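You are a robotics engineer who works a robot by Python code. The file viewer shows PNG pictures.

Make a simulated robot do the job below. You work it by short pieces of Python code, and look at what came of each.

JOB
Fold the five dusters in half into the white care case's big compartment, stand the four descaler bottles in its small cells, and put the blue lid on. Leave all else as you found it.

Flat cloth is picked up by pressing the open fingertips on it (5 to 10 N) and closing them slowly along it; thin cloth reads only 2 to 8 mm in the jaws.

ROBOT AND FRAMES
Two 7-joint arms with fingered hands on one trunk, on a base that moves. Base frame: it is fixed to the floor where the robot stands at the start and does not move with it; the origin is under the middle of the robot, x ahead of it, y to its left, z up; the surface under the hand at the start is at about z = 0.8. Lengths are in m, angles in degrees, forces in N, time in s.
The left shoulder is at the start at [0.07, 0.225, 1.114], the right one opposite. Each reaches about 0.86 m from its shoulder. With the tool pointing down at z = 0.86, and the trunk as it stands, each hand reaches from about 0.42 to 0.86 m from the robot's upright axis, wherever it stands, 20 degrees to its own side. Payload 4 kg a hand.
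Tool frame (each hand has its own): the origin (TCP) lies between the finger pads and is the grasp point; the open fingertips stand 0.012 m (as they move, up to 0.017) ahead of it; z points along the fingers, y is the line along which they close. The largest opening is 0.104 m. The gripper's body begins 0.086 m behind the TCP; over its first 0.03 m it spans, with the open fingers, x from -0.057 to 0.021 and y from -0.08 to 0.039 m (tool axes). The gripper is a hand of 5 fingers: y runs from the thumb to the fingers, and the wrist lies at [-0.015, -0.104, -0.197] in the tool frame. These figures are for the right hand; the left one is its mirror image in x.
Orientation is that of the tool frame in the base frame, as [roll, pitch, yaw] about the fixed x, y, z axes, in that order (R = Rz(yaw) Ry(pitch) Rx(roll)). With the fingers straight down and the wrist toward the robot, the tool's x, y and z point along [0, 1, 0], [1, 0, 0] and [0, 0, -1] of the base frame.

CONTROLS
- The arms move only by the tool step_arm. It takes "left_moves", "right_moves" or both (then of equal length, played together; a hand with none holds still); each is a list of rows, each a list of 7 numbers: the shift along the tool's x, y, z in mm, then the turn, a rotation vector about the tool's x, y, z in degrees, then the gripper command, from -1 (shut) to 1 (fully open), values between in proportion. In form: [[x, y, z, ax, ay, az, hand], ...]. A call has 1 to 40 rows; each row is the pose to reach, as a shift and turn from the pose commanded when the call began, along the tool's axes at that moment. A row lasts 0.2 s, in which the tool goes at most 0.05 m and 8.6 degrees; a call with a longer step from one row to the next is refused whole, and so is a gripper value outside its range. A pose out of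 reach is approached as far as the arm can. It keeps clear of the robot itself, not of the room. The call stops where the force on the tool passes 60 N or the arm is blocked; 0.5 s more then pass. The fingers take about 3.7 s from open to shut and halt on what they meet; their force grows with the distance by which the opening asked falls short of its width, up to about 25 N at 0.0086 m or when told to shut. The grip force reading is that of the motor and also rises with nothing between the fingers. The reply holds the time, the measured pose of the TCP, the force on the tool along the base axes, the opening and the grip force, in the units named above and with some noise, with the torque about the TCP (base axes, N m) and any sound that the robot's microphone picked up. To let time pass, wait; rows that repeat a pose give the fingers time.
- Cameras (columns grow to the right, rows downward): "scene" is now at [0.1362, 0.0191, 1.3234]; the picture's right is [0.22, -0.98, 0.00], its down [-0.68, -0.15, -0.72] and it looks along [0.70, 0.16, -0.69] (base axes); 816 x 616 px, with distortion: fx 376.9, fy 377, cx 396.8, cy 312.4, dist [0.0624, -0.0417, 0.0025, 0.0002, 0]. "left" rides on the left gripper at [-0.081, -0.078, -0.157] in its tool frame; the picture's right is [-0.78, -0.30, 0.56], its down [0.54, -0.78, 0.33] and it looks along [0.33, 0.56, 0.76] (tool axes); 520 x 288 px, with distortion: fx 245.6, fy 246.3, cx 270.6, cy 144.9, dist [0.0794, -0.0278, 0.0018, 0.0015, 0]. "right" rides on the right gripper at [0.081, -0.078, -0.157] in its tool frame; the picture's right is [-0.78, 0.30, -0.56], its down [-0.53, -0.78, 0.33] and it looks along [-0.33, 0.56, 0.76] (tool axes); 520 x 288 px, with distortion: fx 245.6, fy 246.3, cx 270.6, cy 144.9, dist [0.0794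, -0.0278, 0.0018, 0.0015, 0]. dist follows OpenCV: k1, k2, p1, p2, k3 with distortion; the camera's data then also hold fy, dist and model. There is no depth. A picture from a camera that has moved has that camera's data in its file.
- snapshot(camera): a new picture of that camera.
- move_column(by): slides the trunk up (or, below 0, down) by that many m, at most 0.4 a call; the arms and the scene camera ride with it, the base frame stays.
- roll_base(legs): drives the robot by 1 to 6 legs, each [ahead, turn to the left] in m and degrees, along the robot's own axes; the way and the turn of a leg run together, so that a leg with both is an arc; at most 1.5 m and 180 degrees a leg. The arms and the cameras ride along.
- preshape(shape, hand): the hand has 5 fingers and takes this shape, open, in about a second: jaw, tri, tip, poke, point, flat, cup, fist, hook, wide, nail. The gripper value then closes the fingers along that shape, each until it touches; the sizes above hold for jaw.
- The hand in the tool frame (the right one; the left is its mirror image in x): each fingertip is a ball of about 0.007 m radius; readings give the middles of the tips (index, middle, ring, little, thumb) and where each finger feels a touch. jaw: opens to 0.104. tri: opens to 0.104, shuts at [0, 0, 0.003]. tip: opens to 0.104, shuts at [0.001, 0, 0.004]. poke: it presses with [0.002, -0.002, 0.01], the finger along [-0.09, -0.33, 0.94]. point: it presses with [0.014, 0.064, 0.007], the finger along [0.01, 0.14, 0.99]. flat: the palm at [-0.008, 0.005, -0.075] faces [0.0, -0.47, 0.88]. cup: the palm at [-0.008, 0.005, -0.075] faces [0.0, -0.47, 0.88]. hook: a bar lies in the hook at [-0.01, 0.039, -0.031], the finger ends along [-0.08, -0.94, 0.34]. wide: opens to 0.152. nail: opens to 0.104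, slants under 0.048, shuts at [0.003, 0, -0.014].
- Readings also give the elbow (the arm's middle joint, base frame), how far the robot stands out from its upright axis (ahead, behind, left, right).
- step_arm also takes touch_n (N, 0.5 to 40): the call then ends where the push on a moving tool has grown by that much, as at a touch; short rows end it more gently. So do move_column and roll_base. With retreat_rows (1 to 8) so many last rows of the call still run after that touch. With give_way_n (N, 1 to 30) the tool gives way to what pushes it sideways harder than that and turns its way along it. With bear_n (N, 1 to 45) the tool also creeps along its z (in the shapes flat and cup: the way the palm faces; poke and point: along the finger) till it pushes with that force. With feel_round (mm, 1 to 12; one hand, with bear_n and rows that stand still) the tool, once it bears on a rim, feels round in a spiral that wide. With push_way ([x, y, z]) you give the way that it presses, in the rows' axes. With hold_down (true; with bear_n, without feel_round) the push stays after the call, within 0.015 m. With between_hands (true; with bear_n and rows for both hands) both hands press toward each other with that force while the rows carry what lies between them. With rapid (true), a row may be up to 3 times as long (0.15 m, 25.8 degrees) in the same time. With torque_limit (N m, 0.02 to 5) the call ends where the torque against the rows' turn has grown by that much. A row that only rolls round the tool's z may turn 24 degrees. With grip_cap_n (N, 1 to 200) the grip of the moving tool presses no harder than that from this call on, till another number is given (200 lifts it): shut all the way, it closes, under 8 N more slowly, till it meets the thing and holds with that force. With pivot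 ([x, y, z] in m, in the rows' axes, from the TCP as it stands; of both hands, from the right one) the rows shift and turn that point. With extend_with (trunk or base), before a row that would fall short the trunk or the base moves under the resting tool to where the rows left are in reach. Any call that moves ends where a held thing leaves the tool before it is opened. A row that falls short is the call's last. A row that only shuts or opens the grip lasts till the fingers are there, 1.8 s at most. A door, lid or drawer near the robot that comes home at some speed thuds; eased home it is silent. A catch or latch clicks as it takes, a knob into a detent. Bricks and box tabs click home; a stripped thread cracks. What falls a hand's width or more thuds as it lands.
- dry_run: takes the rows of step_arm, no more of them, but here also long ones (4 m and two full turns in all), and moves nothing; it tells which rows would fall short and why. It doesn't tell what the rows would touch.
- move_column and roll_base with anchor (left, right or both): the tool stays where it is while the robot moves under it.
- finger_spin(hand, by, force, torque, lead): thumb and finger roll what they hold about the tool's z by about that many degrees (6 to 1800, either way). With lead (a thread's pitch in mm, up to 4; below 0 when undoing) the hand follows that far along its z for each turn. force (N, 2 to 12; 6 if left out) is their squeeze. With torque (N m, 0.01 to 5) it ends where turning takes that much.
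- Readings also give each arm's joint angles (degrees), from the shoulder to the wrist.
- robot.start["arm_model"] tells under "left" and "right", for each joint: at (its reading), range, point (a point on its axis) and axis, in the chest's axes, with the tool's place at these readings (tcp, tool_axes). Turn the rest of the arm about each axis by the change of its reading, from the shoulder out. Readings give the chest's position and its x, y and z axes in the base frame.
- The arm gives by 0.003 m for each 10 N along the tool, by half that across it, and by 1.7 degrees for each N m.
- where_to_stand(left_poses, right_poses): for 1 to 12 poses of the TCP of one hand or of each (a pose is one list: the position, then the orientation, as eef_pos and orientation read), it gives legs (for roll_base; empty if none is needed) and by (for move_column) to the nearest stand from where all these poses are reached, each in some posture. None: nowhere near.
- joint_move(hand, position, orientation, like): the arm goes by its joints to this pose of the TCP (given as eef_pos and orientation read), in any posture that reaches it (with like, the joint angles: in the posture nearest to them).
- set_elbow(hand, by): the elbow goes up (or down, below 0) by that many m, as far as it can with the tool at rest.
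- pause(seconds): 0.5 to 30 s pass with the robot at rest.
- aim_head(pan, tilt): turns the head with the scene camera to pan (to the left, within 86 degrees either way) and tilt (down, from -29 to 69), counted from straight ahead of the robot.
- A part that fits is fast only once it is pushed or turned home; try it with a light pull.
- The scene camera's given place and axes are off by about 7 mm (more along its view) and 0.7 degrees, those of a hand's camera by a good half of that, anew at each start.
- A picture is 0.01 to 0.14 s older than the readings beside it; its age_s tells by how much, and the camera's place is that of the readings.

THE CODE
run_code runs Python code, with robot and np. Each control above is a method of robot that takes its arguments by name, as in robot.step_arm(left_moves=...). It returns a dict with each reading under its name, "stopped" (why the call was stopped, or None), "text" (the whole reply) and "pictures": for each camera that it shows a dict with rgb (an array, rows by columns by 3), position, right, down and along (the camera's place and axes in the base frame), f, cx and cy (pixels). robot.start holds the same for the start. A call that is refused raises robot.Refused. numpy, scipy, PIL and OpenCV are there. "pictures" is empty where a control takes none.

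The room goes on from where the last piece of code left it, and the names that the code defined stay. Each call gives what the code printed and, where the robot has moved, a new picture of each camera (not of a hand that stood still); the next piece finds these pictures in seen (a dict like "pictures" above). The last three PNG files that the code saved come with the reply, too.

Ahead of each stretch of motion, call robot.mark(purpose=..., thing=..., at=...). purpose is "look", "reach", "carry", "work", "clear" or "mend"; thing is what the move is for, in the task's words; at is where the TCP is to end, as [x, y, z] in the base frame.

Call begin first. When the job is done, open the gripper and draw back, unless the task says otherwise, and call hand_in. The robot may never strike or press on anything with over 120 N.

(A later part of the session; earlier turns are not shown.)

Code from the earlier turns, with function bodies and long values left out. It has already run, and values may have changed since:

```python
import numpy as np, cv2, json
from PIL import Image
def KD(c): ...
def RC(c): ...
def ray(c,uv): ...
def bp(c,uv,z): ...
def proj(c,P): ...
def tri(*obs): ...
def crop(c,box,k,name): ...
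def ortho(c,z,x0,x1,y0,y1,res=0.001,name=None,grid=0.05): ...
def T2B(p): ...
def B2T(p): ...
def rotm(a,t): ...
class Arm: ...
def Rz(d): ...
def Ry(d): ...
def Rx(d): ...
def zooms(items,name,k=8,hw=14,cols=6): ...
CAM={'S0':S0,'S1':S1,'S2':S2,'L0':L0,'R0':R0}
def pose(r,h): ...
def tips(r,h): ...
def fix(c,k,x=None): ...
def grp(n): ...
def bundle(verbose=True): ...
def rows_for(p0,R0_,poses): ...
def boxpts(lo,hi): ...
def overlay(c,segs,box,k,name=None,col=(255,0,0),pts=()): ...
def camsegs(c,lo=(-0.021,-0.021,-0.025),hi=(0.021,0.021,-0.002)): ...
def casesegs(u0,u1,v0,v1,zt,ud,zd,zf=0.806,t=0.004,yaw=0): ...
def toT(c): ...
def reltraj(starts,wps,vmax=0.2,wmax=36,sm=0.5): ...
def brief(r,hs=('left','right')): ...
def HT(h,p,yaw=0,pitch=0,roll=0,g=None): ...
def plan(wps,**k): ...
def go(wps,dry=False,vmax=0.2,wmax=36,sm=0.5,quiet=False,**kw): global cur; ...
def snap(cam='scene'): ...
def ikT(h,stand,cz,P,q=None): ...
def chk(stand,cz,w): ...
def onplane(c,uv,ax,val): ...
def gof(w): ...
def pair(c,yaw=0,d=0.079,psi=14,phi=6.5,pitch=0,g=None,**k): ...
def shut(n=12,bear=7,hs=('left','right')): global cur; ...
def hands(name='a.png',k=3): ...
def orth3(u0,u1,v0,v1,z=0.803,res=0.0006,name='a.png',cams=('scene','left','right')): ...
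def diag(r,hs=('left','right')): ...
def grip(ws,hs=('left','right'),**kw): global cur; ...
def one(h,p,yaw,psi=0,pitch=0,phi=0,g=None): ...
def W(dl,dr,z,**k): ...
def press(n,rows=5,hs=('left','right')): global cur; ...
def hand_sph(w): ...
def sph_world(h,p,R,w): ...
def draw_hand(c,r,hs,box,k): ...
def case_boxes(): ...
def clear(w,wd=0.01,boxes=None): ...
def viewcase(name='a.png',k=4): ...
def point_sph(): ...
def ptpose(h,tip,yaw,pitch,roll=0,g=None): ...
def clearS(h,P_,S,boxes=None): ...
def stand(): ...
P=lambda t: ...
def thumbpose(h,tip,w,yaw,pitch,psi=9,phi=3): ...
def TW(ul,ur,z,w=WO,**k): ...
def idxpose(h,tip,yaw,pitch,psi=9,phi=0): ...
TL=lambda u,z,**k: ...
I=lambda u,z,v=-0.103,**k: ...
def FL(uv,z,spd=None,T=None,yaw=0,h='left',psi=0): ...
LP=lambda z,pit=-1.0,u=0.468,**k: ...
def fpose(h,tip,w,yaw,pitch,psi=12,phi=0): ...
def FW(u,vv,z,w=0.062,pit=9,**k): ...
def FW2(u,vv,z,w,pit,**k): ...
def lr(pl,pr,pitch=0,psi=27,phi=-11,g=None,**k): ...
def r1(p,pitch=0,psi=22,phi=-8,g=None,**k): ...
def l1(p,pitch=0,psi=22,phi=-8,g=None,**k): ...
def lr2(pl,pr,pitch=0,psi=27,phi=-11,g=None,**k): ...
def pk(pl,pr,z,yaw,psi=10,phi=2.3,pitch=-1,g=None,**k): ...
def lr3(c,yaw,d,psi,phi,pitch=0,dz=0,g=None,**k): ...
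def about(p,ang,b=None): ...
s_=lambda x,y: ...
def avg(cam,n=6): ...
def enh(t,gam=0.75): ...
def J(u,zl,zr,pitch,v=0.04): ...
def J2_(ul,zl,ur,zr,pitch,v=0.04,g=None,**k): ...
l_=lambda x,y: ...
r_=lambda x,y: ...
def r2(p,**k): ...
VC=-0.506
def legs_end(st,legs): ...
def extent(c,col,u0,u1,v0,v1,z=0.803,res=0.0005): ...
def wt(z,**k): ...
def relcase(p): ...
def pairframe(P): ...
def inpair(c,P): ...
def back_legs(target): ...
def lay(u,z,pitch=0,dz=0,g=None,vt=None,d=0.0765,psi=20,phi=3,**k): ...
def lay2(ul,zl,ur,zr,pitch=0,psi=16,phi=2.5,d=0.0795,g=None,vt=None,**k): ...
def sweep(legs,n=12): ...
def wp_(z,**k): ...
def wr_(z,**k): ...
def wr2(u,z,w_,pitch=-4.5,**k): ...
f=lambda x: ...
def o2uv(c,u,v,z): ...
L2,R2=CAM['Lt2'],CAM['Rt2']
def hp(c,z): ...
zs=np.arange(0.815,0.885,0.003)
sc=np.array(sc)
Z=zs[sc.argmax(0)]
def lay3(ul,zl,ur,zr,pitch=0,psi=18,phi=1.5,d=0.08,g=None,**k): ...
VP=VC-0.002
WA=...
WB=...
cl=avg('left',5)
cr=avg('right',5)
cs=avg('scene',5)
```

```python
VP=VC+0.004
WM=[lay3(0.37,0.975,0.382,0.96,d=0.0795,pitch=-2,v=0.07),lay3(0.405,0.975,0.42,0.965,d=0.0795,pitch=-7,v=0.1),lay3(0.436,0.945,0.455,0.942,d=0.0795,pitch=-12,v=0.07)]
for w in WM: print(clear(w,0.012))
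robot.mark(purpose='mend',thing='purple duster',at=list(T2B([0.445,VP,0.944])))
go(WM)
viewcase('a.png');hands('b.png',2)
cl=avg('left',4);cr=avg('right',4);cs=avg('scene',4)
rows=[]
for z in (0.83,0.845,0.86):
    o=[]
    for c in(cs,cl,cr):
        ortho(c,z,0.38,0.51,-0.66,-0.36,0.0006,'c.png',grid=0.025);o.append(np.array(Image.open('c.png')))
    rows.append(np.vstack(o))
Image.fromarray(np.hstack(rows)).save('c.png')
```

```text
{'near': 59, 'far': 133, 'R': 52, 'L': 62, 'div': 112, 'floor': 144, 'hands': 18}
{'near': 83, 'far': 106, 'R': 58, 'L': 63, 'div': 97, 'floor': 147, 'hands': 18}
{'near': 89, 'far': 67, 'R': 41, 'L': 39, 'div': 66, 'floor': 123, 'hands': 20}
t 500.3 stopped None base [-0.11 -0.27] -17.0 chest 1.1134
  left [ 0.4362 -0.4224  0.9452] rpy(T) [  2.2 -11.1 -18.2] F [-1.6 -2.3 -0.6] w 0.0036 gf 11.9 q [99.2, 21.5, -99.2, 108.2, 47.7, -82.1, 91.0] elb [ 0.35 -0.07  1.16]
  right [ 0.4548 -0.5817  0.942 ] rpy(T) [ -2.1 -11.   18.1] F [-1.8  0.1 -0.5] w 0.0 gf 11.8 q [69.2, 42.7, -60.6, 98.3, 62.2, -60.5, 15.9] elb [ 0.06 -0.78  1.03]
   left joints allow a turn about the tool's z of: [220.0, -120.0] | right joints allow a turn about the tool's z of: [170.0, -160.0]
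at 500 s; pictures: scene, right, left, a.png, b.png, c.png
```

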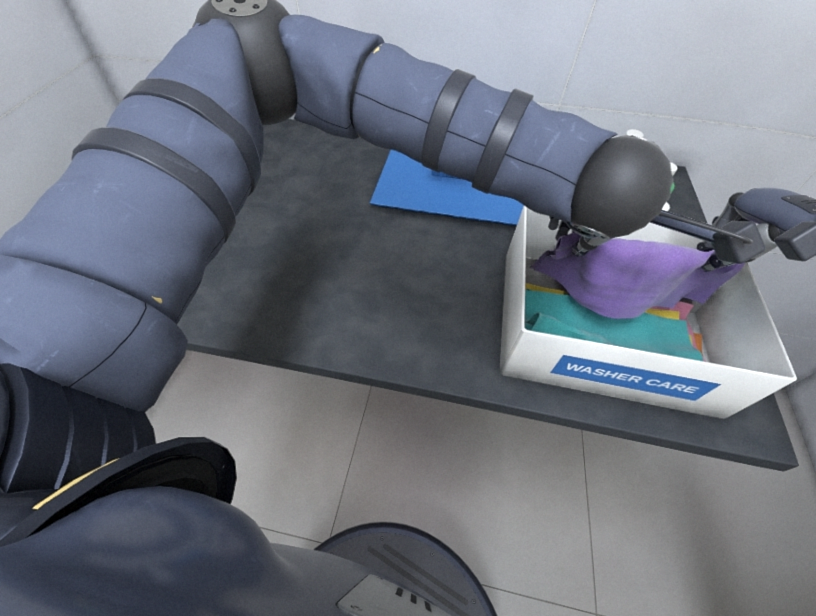

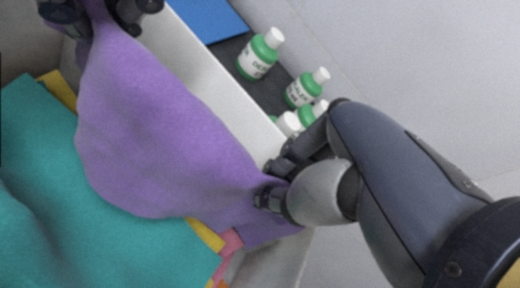

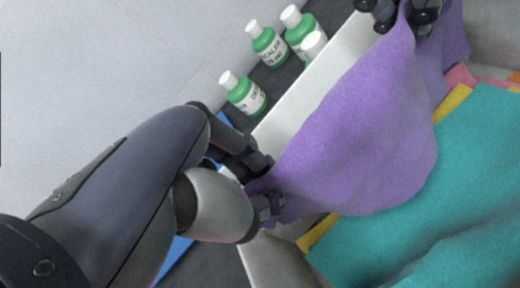

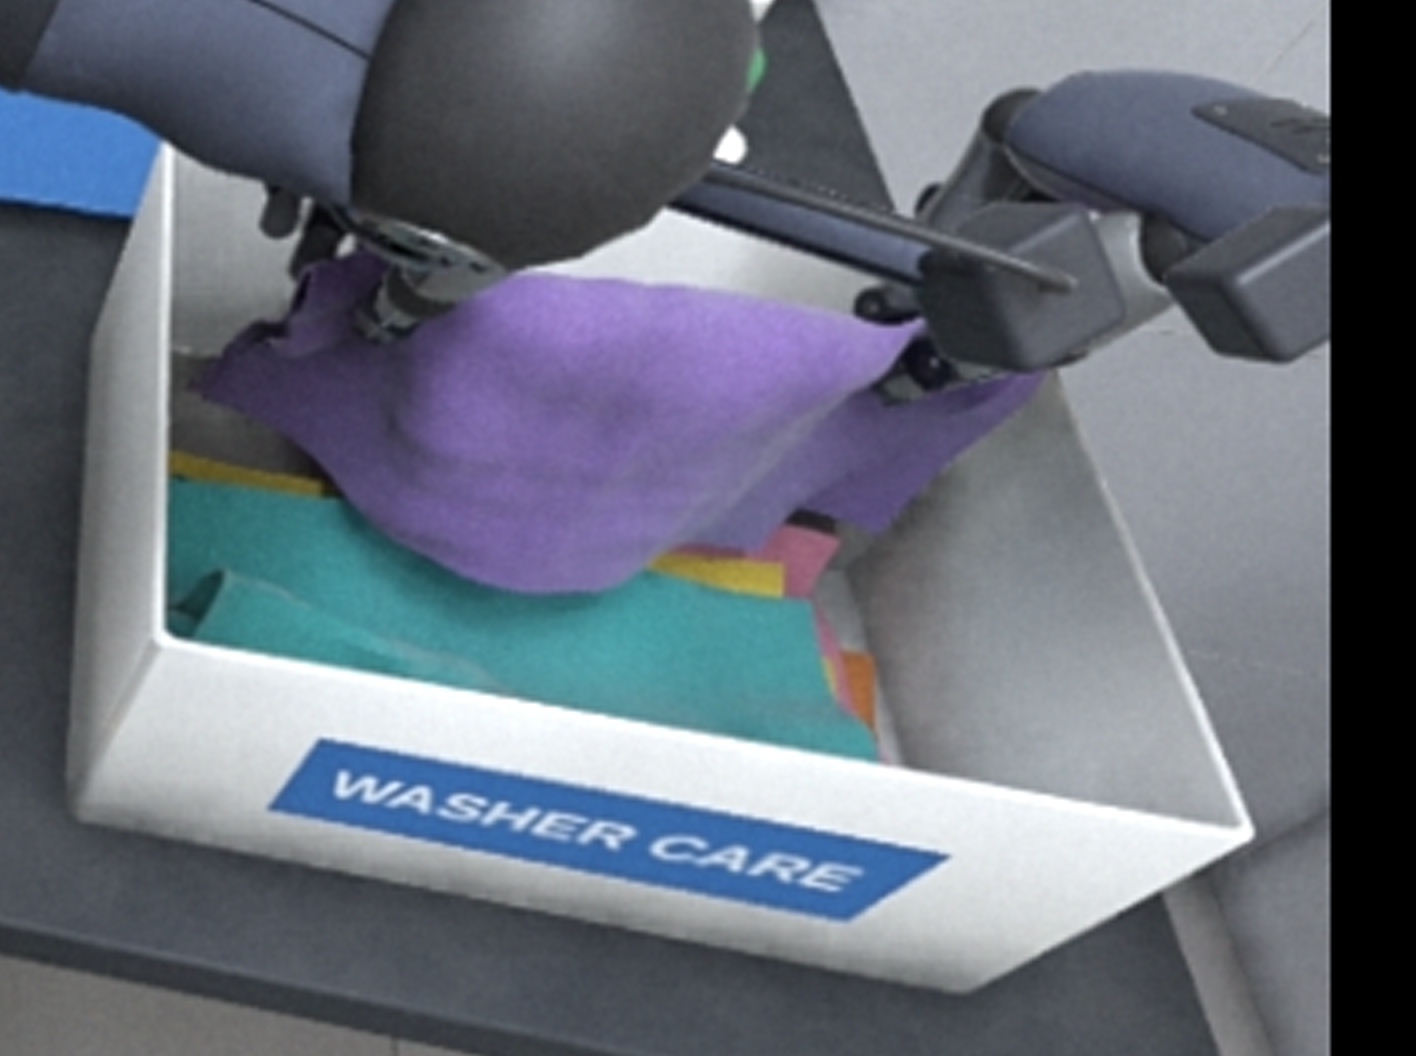

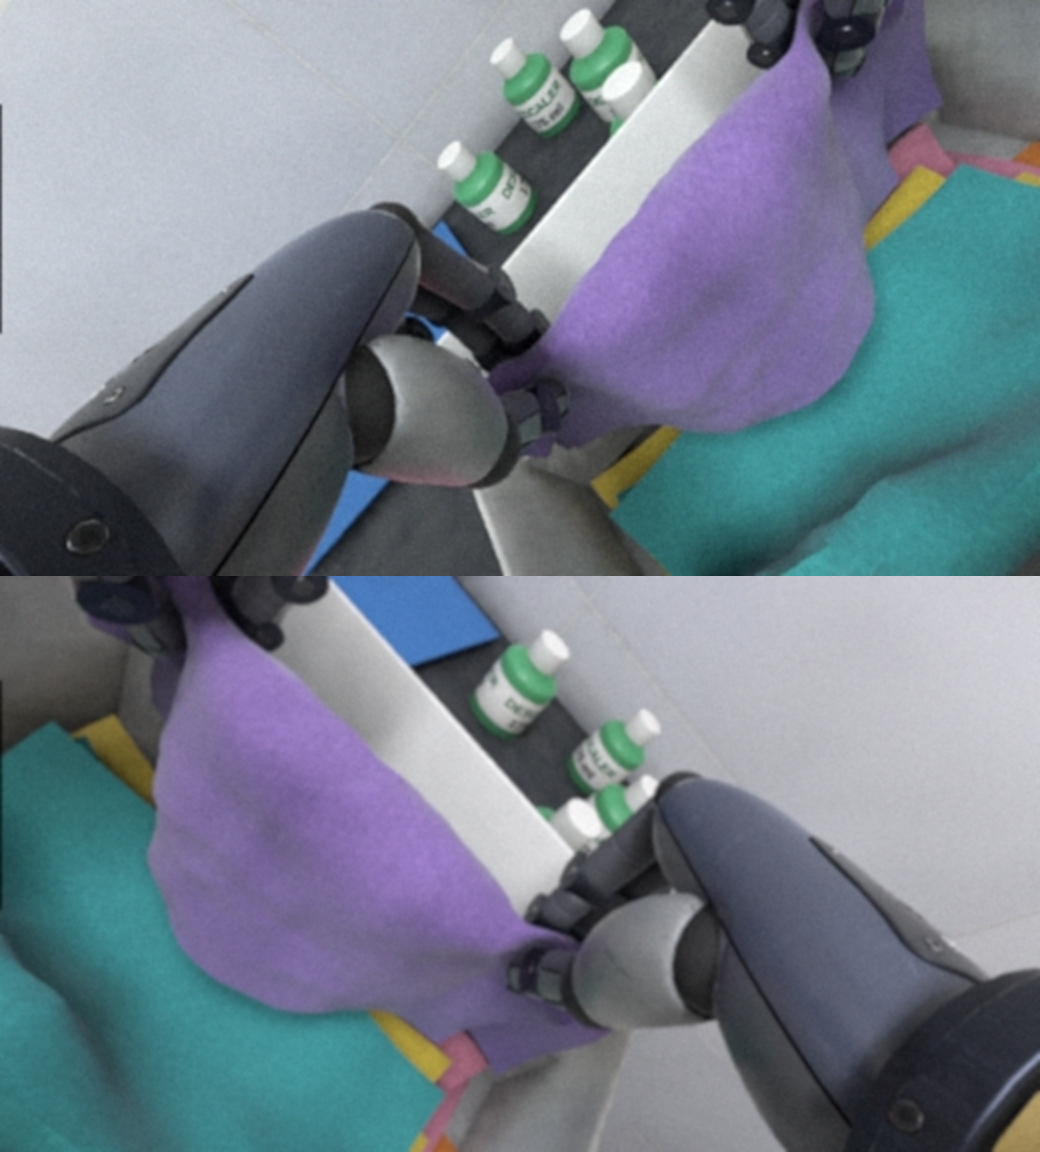

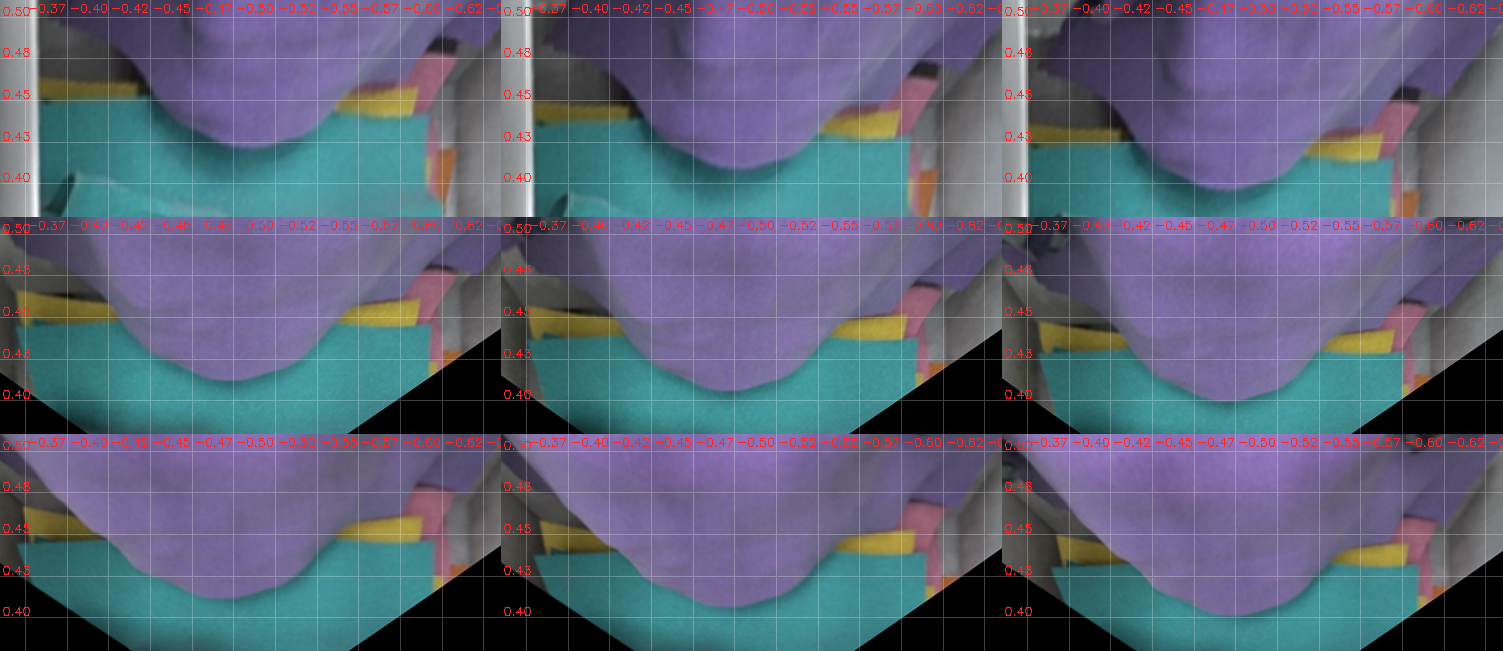

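```python
WN=[lay3(0.439,0.928,0.466,0.933,d=0.0785,pitch=-14,v=0.04),lay3(0.438,0.911,0.466,0.922,d=0.0785,pitch=-14,v=0.04),lay3(0.412,0.904,0.432,0.912,d=0.079,pitch=-12,v=0.04)]
for w in WN: print(clear(w,0.012),round(float(np.linalg.norm(w['left'][0]-w['right'][0])),4))
robot.mark(purpose='work',thing='purple duster',at=list(T2B([0.371,VP,0.878])))
go(WN)
viewcase('a.png');hands('b.png',2)
```

```text
{'near': 82, 'far': 54, 'R': 36, 'L': 26, 'div': 56, 'floor': 109, 'hands': 22} 0.1594
{'near': 74, 'far': 48, 'R': 29, 'L': 18, 'div': 43, 'floor': 92, 'hands': 25} 0.1599
{'near': 49, 'far': 75, 'R': 25, 'L': 16, 'div': 47, 'floor': 85, 'hands': 22} 0.1595
t 503.2 stopped None base [-0.11 -0.27] -17.0 chest 1.1147
  left [ 0.4118 -0.4227  0.9038] rpy(T) [  2.1 -11.9 -18.4] F [ 0.9 -2.3 -2.3] w 0.0036 gf 12.1 q [95.1, 20.2, -102.5, 112.0, 41.2, -83.8, 97.4] elb [ 0.35 -0.08  1.14]
  right [ 0.4325 -0.5814  0.9117] rpy(T) [ -2.7 -11.9  18.1] F [-0.2  1.3 -1.4] w 0.0 gf 12.2 q [64.0, 46.3, -60.9, 104.0, 57.9, -57.0, 18.6] elb [ 0.04 -0.79  1.02]
   left joints allow a turn about the tool's z of: [240.0, -90.0] | right joints allow a turn about the tool's z of: [150.0, -170.0]
at 503 s; pictures: scene, right, left, a.png, b.png
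```

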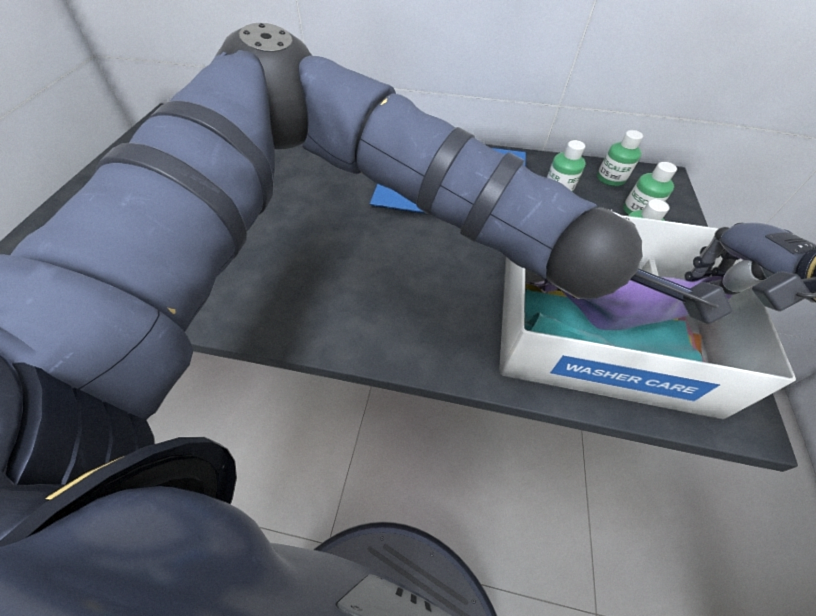

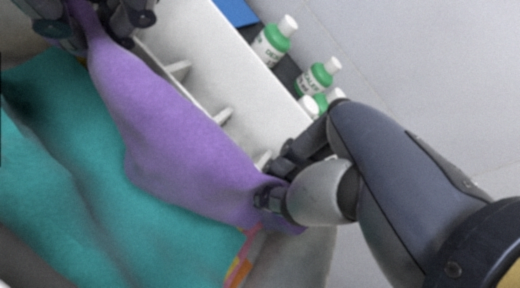

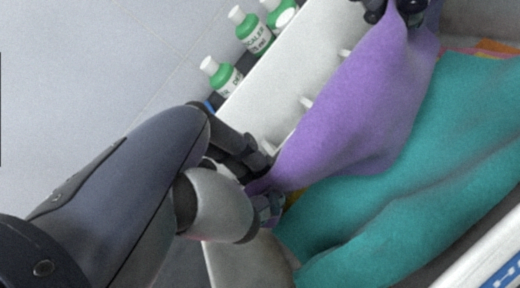

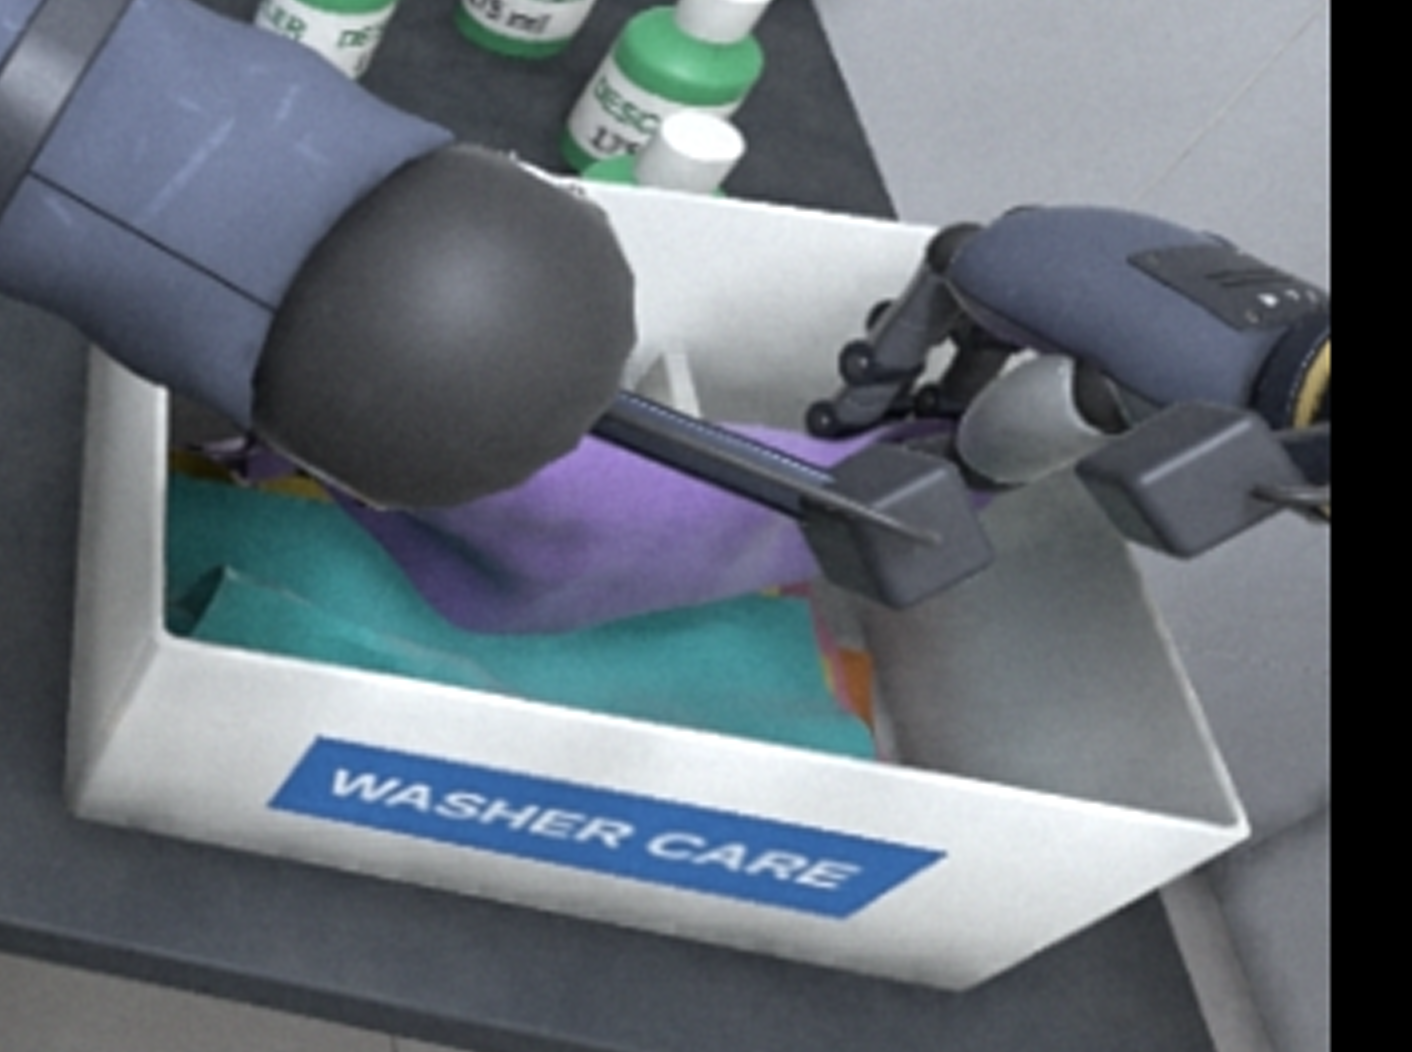

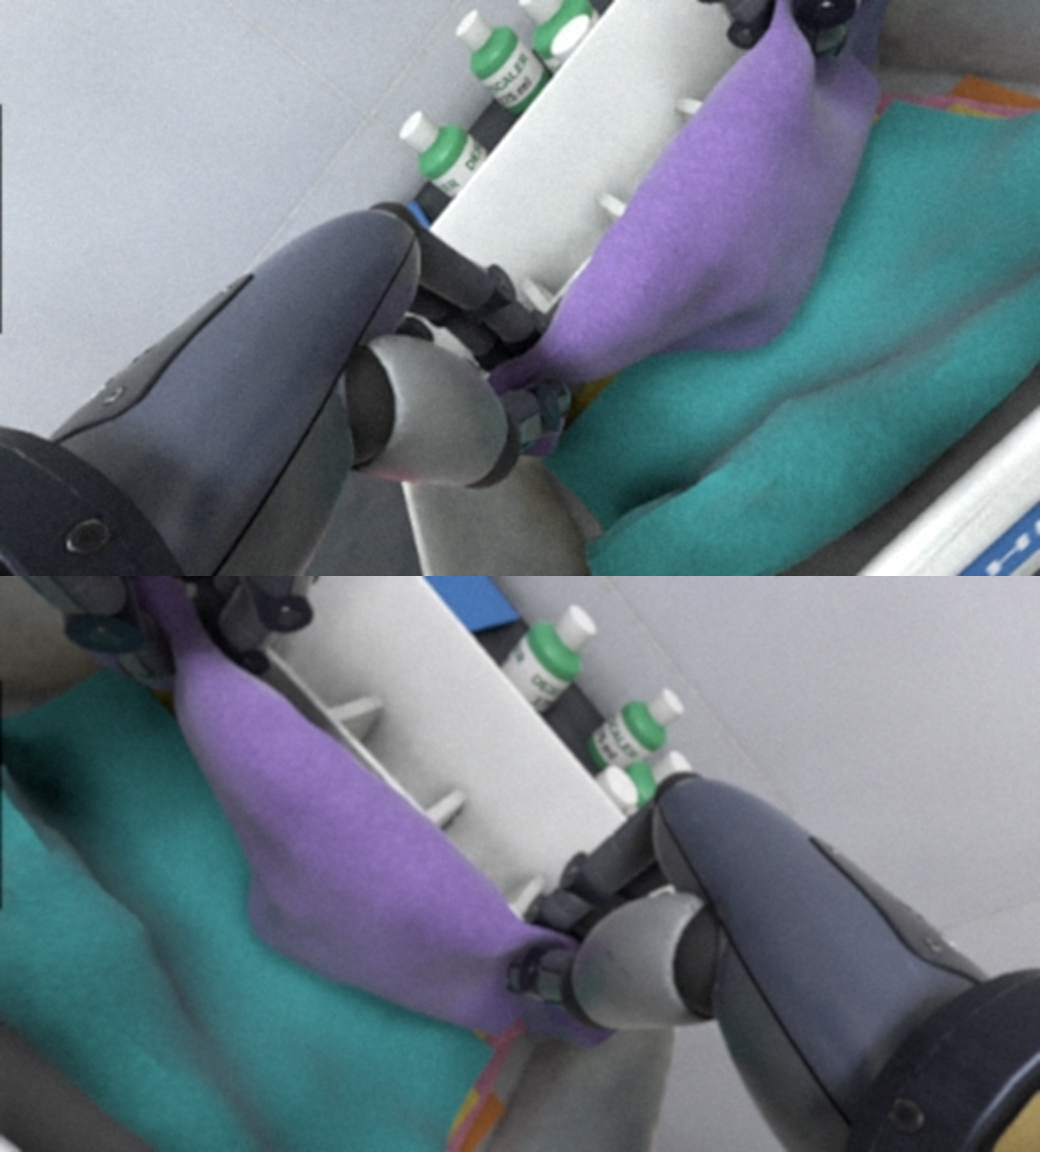

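```python
WO=[lay3(0.388,0.902,0.40,0.904,d=0.0795,pitch=-8,v=0.04),lay3(0.368,0.897,0.376,0.888,d=0.0795,pitch=-3,v=0.04),lay3(0.364,0.89,0.372,0.872,d=0.079,pitch=0,v=0.04)]
for w in WO: print(clear(w,0.008),clear(w,0.028)['near'])
go(WO)
viewcase('a.png');hands('b.png',2)
cl=avg('left',3);cr=avg('right',3)
o=[]
for c in(cl,cr):
    ortho(c,0.835,0.32,0.50,-0.66,-0.36,0.0004,'c.png',grid=0.025);o.append(np.array(Image.open('c.png')))
Image.fromarray(np.vstack(o)).save('c.png')
```

```text
{'near': 31, 'far': 100, 'R': 23, 'L': 15, 'div': 62, 'floor': 84, 'hands': 18} 26
{'near': 14, 'far': 116, 'R': 23, 'L': 15, 'div': 69, 'floor': 71, 'hands': 18} 9
{'near': 10, 'far': 117, 'R': 23, 'L': 15, 'div': 62, 'floor': 56, 'hands': 18} 6
t 506.1 stopped None base [-0.11 -0.27] -17.0 chest 1.1131
  left [ 0.3639 -0.4235  0.89  ] rpy(T) [ -1.5   0.2 -18.1] F [-0.3 -1.6 -0.7] w 0.0036 gf 12.0 q [93.8, 20.2, -98.7, 112.9, 53.3, -83.2, 97.0] elb [ 0.36 -0.08  1.13]
  right [ 0.3722 -0.5815  0.8724] rpy(T) [ 1.5  0.  18.2] F [-1.1  2.2  0.2] w 0.0 gf 11.9 q [63.5, 50.0, -63.7, 107.9, 65.3, -64.4, 19.4] elb [ 0.02 -0.8   1.02]
   left joints allow a turn about the tool's z of: [230.0, -100.0] | right joints allow a turn about the tool's z of: [150.0, -180.0]
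at 506 s; pictures: scene, right, left, a.png, b.png, c.png
```

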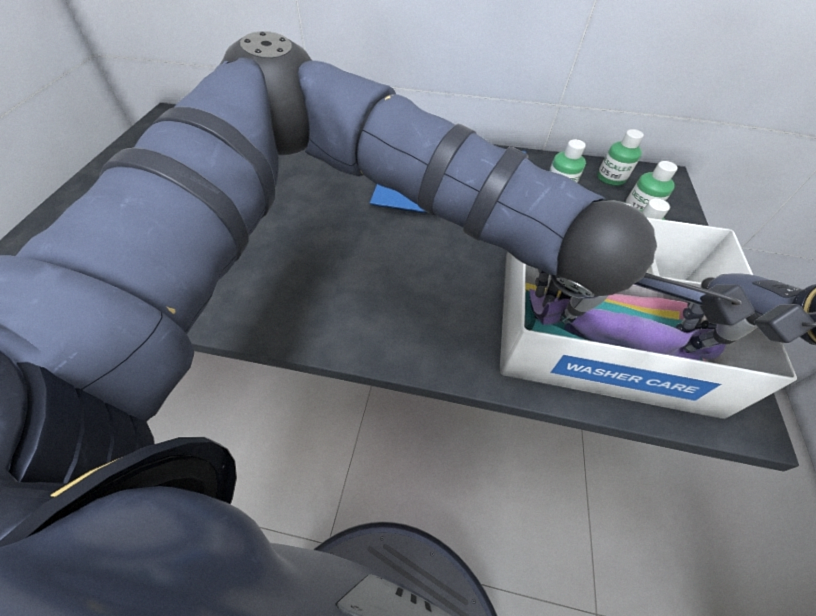

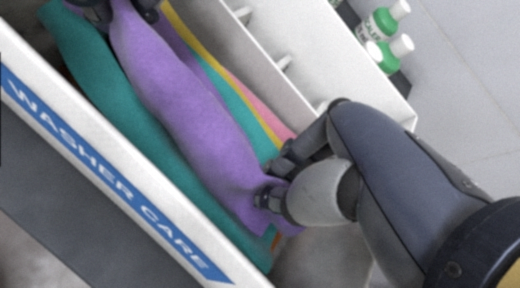

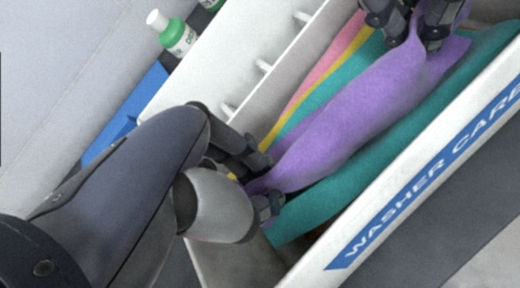

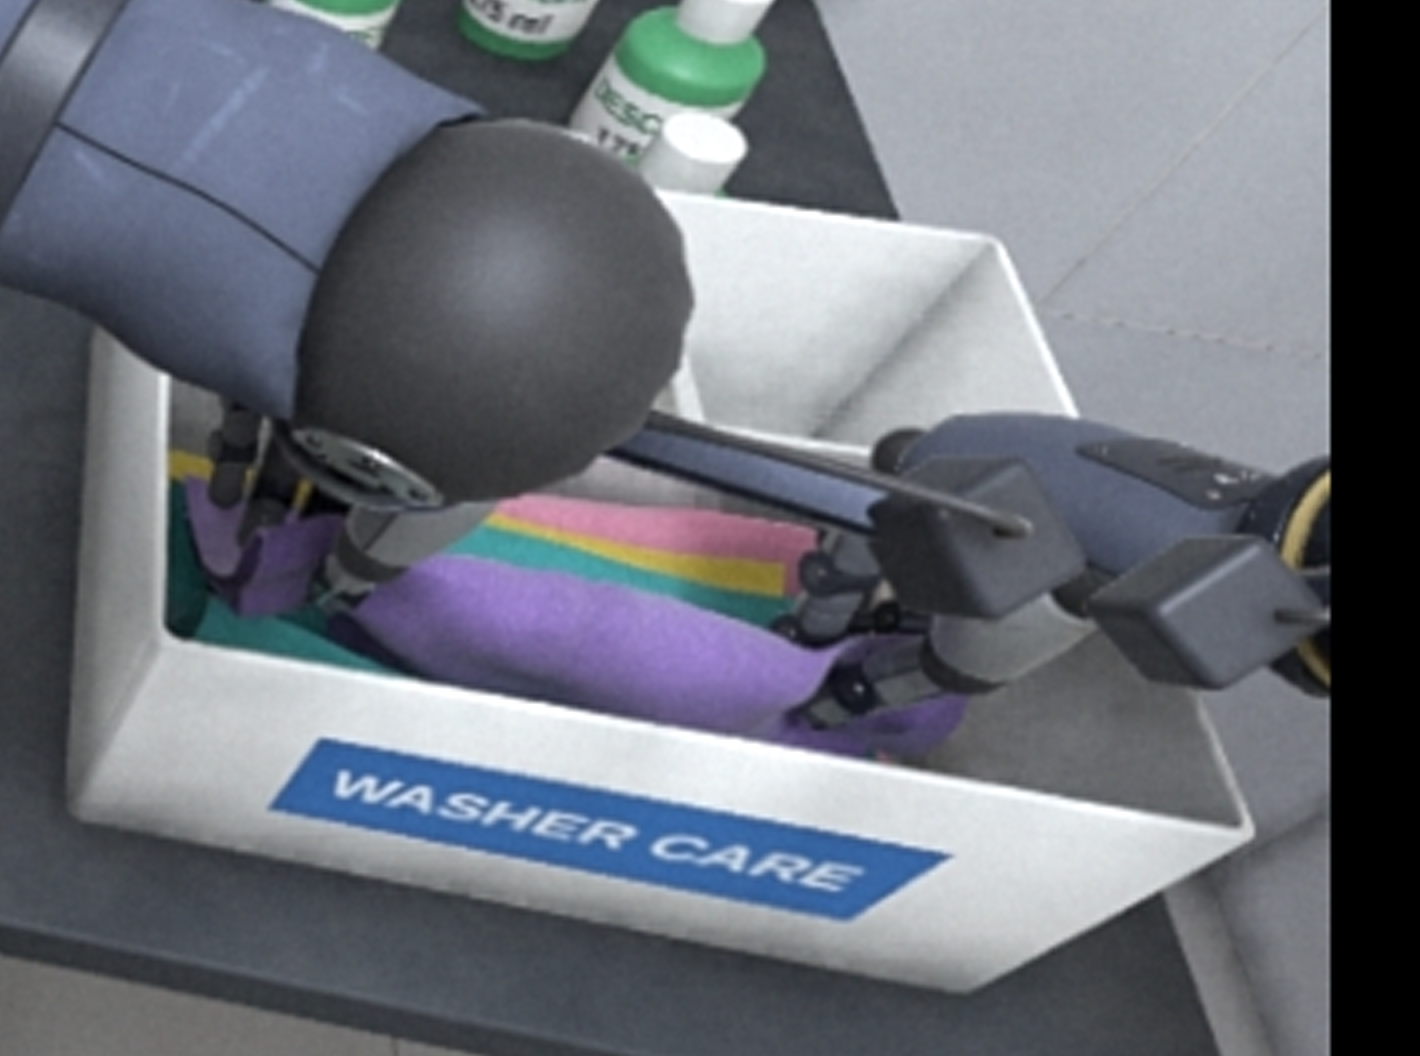

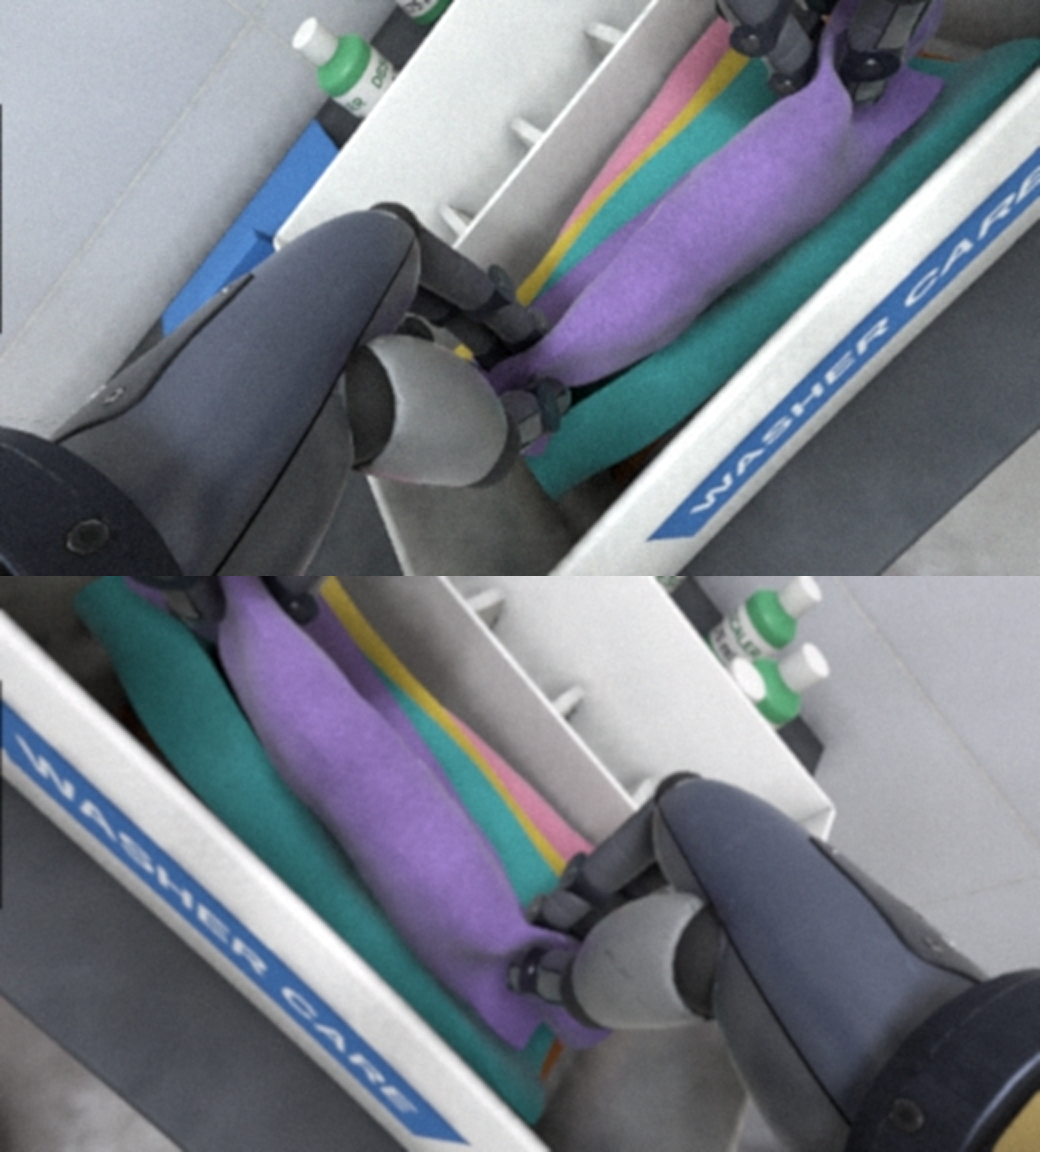

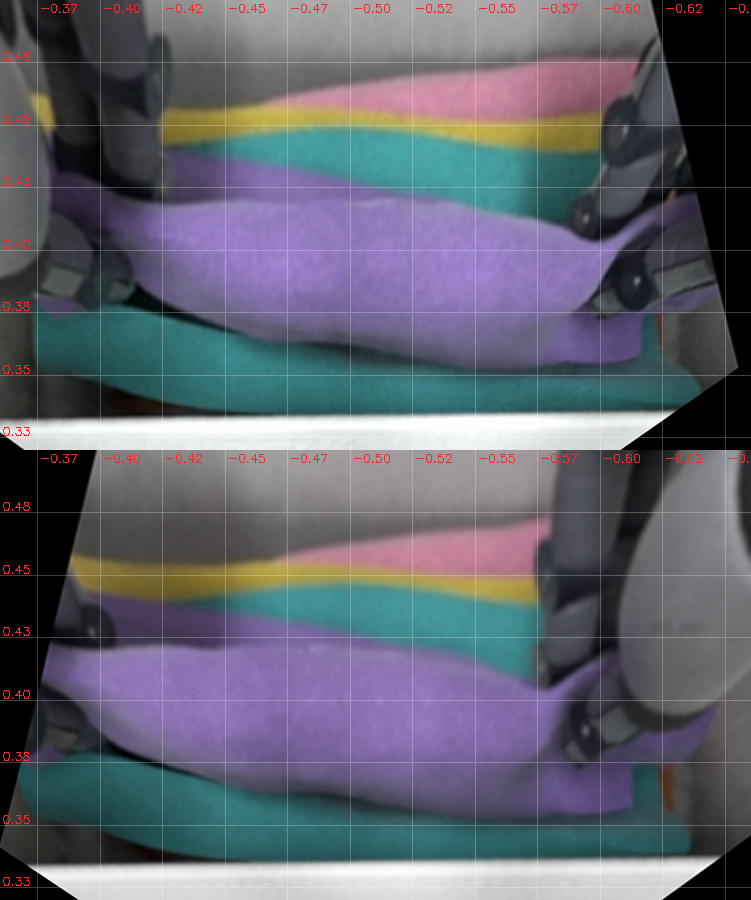

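```python
def lay4(pl,pr,pitch,psi=(18,18),phi=(1.5,1.5),g=None,**k): return lr2(pl,pr,pitch=pitch,psi=psi,phi=phi,g=g,**k)
WP=[lay4((0.378,-0.4235,0.90),(0.387,-0.579,0.925),(-5,-10),v=0.07),
    lay4((0.402,-0.425,0.907),(0.425,-0.578,0.942),(-14,-24),v=0.06),
    lay4((0.405,-0.4245,0.90),(0.436,-0.579,0.922),(-16,-26),v=0.04),
    lay4((0.40,-0.4235,0.893),(0.422,-0.581,0.895),(-16,-24),v=0.04)]
WQ=[lay4((0.389,-0.4235,0.886),(0.398,-0.5815,0.874),(-14,-17),v=0.04)]
for w in WP+WQ: print(clear(w,0.008),clear(w,0.028)['near'],round(float(np.linalg.norm(w['left'][0]-w['right'][0])),4))
tr=go(WP+WQ,dry=True)
print([min(clear({h:tr[h][i][:2] for h in tr},0.008).values()) for i in range(len(tr['left']))])
```

```text
{'near': 23, 'far': 117, 'R': 30, 'L': 16, 'div': 74, 'floor': 83, 'hands': 16} 18 0.1578
{'near': 40, 'far': 101, 'R': 46, 'L': 18, 'div': 66, 'floor': 88, 'hands': 11} 37 0.1586
{'near': 38, 'far': 84, 'R': 32, 'L': 17, 'div': 57, 'floor': 81, 'hands': 14} 35 0.1591
{'near': 31, 'far': 91, 'R': 23, 'L': 16, 'div': 45, 'floor': 74, 'hands': 20} 28 0.159
{'near': 21, 'far': 105, 'R': 23, 'L': 16, 'div': 51, 'floor': 55, 'hands': 21} 17 0.1587
21 rows; every row is in reach
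left fingertips at the last pose, as now bent (base frame): [[0.52, -0.269, 0.884], [0.519, -0.253, 0.886], [0.513, -0.237, 0.887], [0.512, -0.222, 0.901], [0.507, -0.265, 0.884]]
right fingertips at the last pose, as now bent (base frame): [[0.574, -0.403, 0.87], [0.583, -0.416, 0.871], [0.59, -0.432, 0.875], [0.597, -0.445, 0.889], [0.568, -0.414, 0.868]]
[11, 13, 15, 14, 15, 15, 14, 12, 11, 11, 13, 14, 15, 16, 16, 16, 16, 16, 16, 16, 16]
at 506 s; pictures: scene
```

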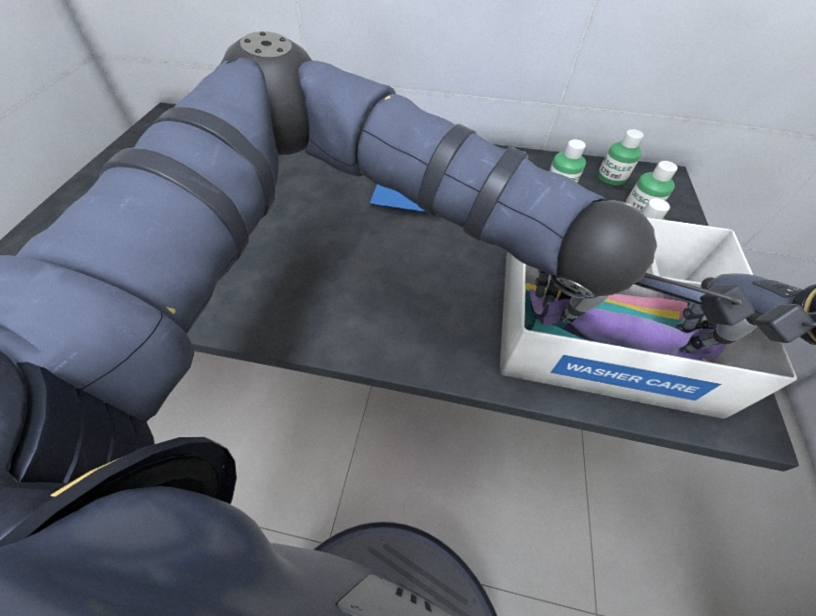

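```python
robot.mark(purpose='mend',thing='purple duster',at=list(T2B([0.398,-0.5815,0.874])))
go(WP[:3])
viewcase('a.png');hands('b.png',2)
cl=avg('left',3);cr=avg('right',3);cs=avg('scene',3)
o=[]
for c in(cs,cl,cr):
    ortho(c,0.825,0.36,0.50,-0.66,-0.36,0.0004,'c.png',grid=0.025);o.append(np.array(Image.open('c.png')))
Image.fromarray(np.vstack(o)).save('c.png')
```

```text
t 509.0 stopped None base [-0.11 -0.27] -17.0 chest 1.1137
  left [ 0.405  -0.4241  0.8999] rpy(T) [  3.8 -15.1 -18.7] F [-0.8 -1.9 -1.8] w 0.0036 gf 12.6 q [95.7, 18.3, -105.0, 113.6, 37.9, -86.5, 100.8] elb [ 0.35 -0.09  1.14]
  right [ 0.4355 -0.5784  0.9216] rpy(T) [ -6.7 -24.5  19.7] F [-0.5  0.3 -0.4] w 0.0 gf 12.0 q [57.3, 50.1, -58.4, 110.6, 44.7, -45.4, 24.4] elb [ 0.01 -0.79  1.  ]
   left joints allow a turn about the tool's z of: [70.0, -90.0] | right joints allow a turn about the tool's z of: [90.0, -190.0]
at 509 s; pictures: scene, right, left, a.png, b.png, c.png
```

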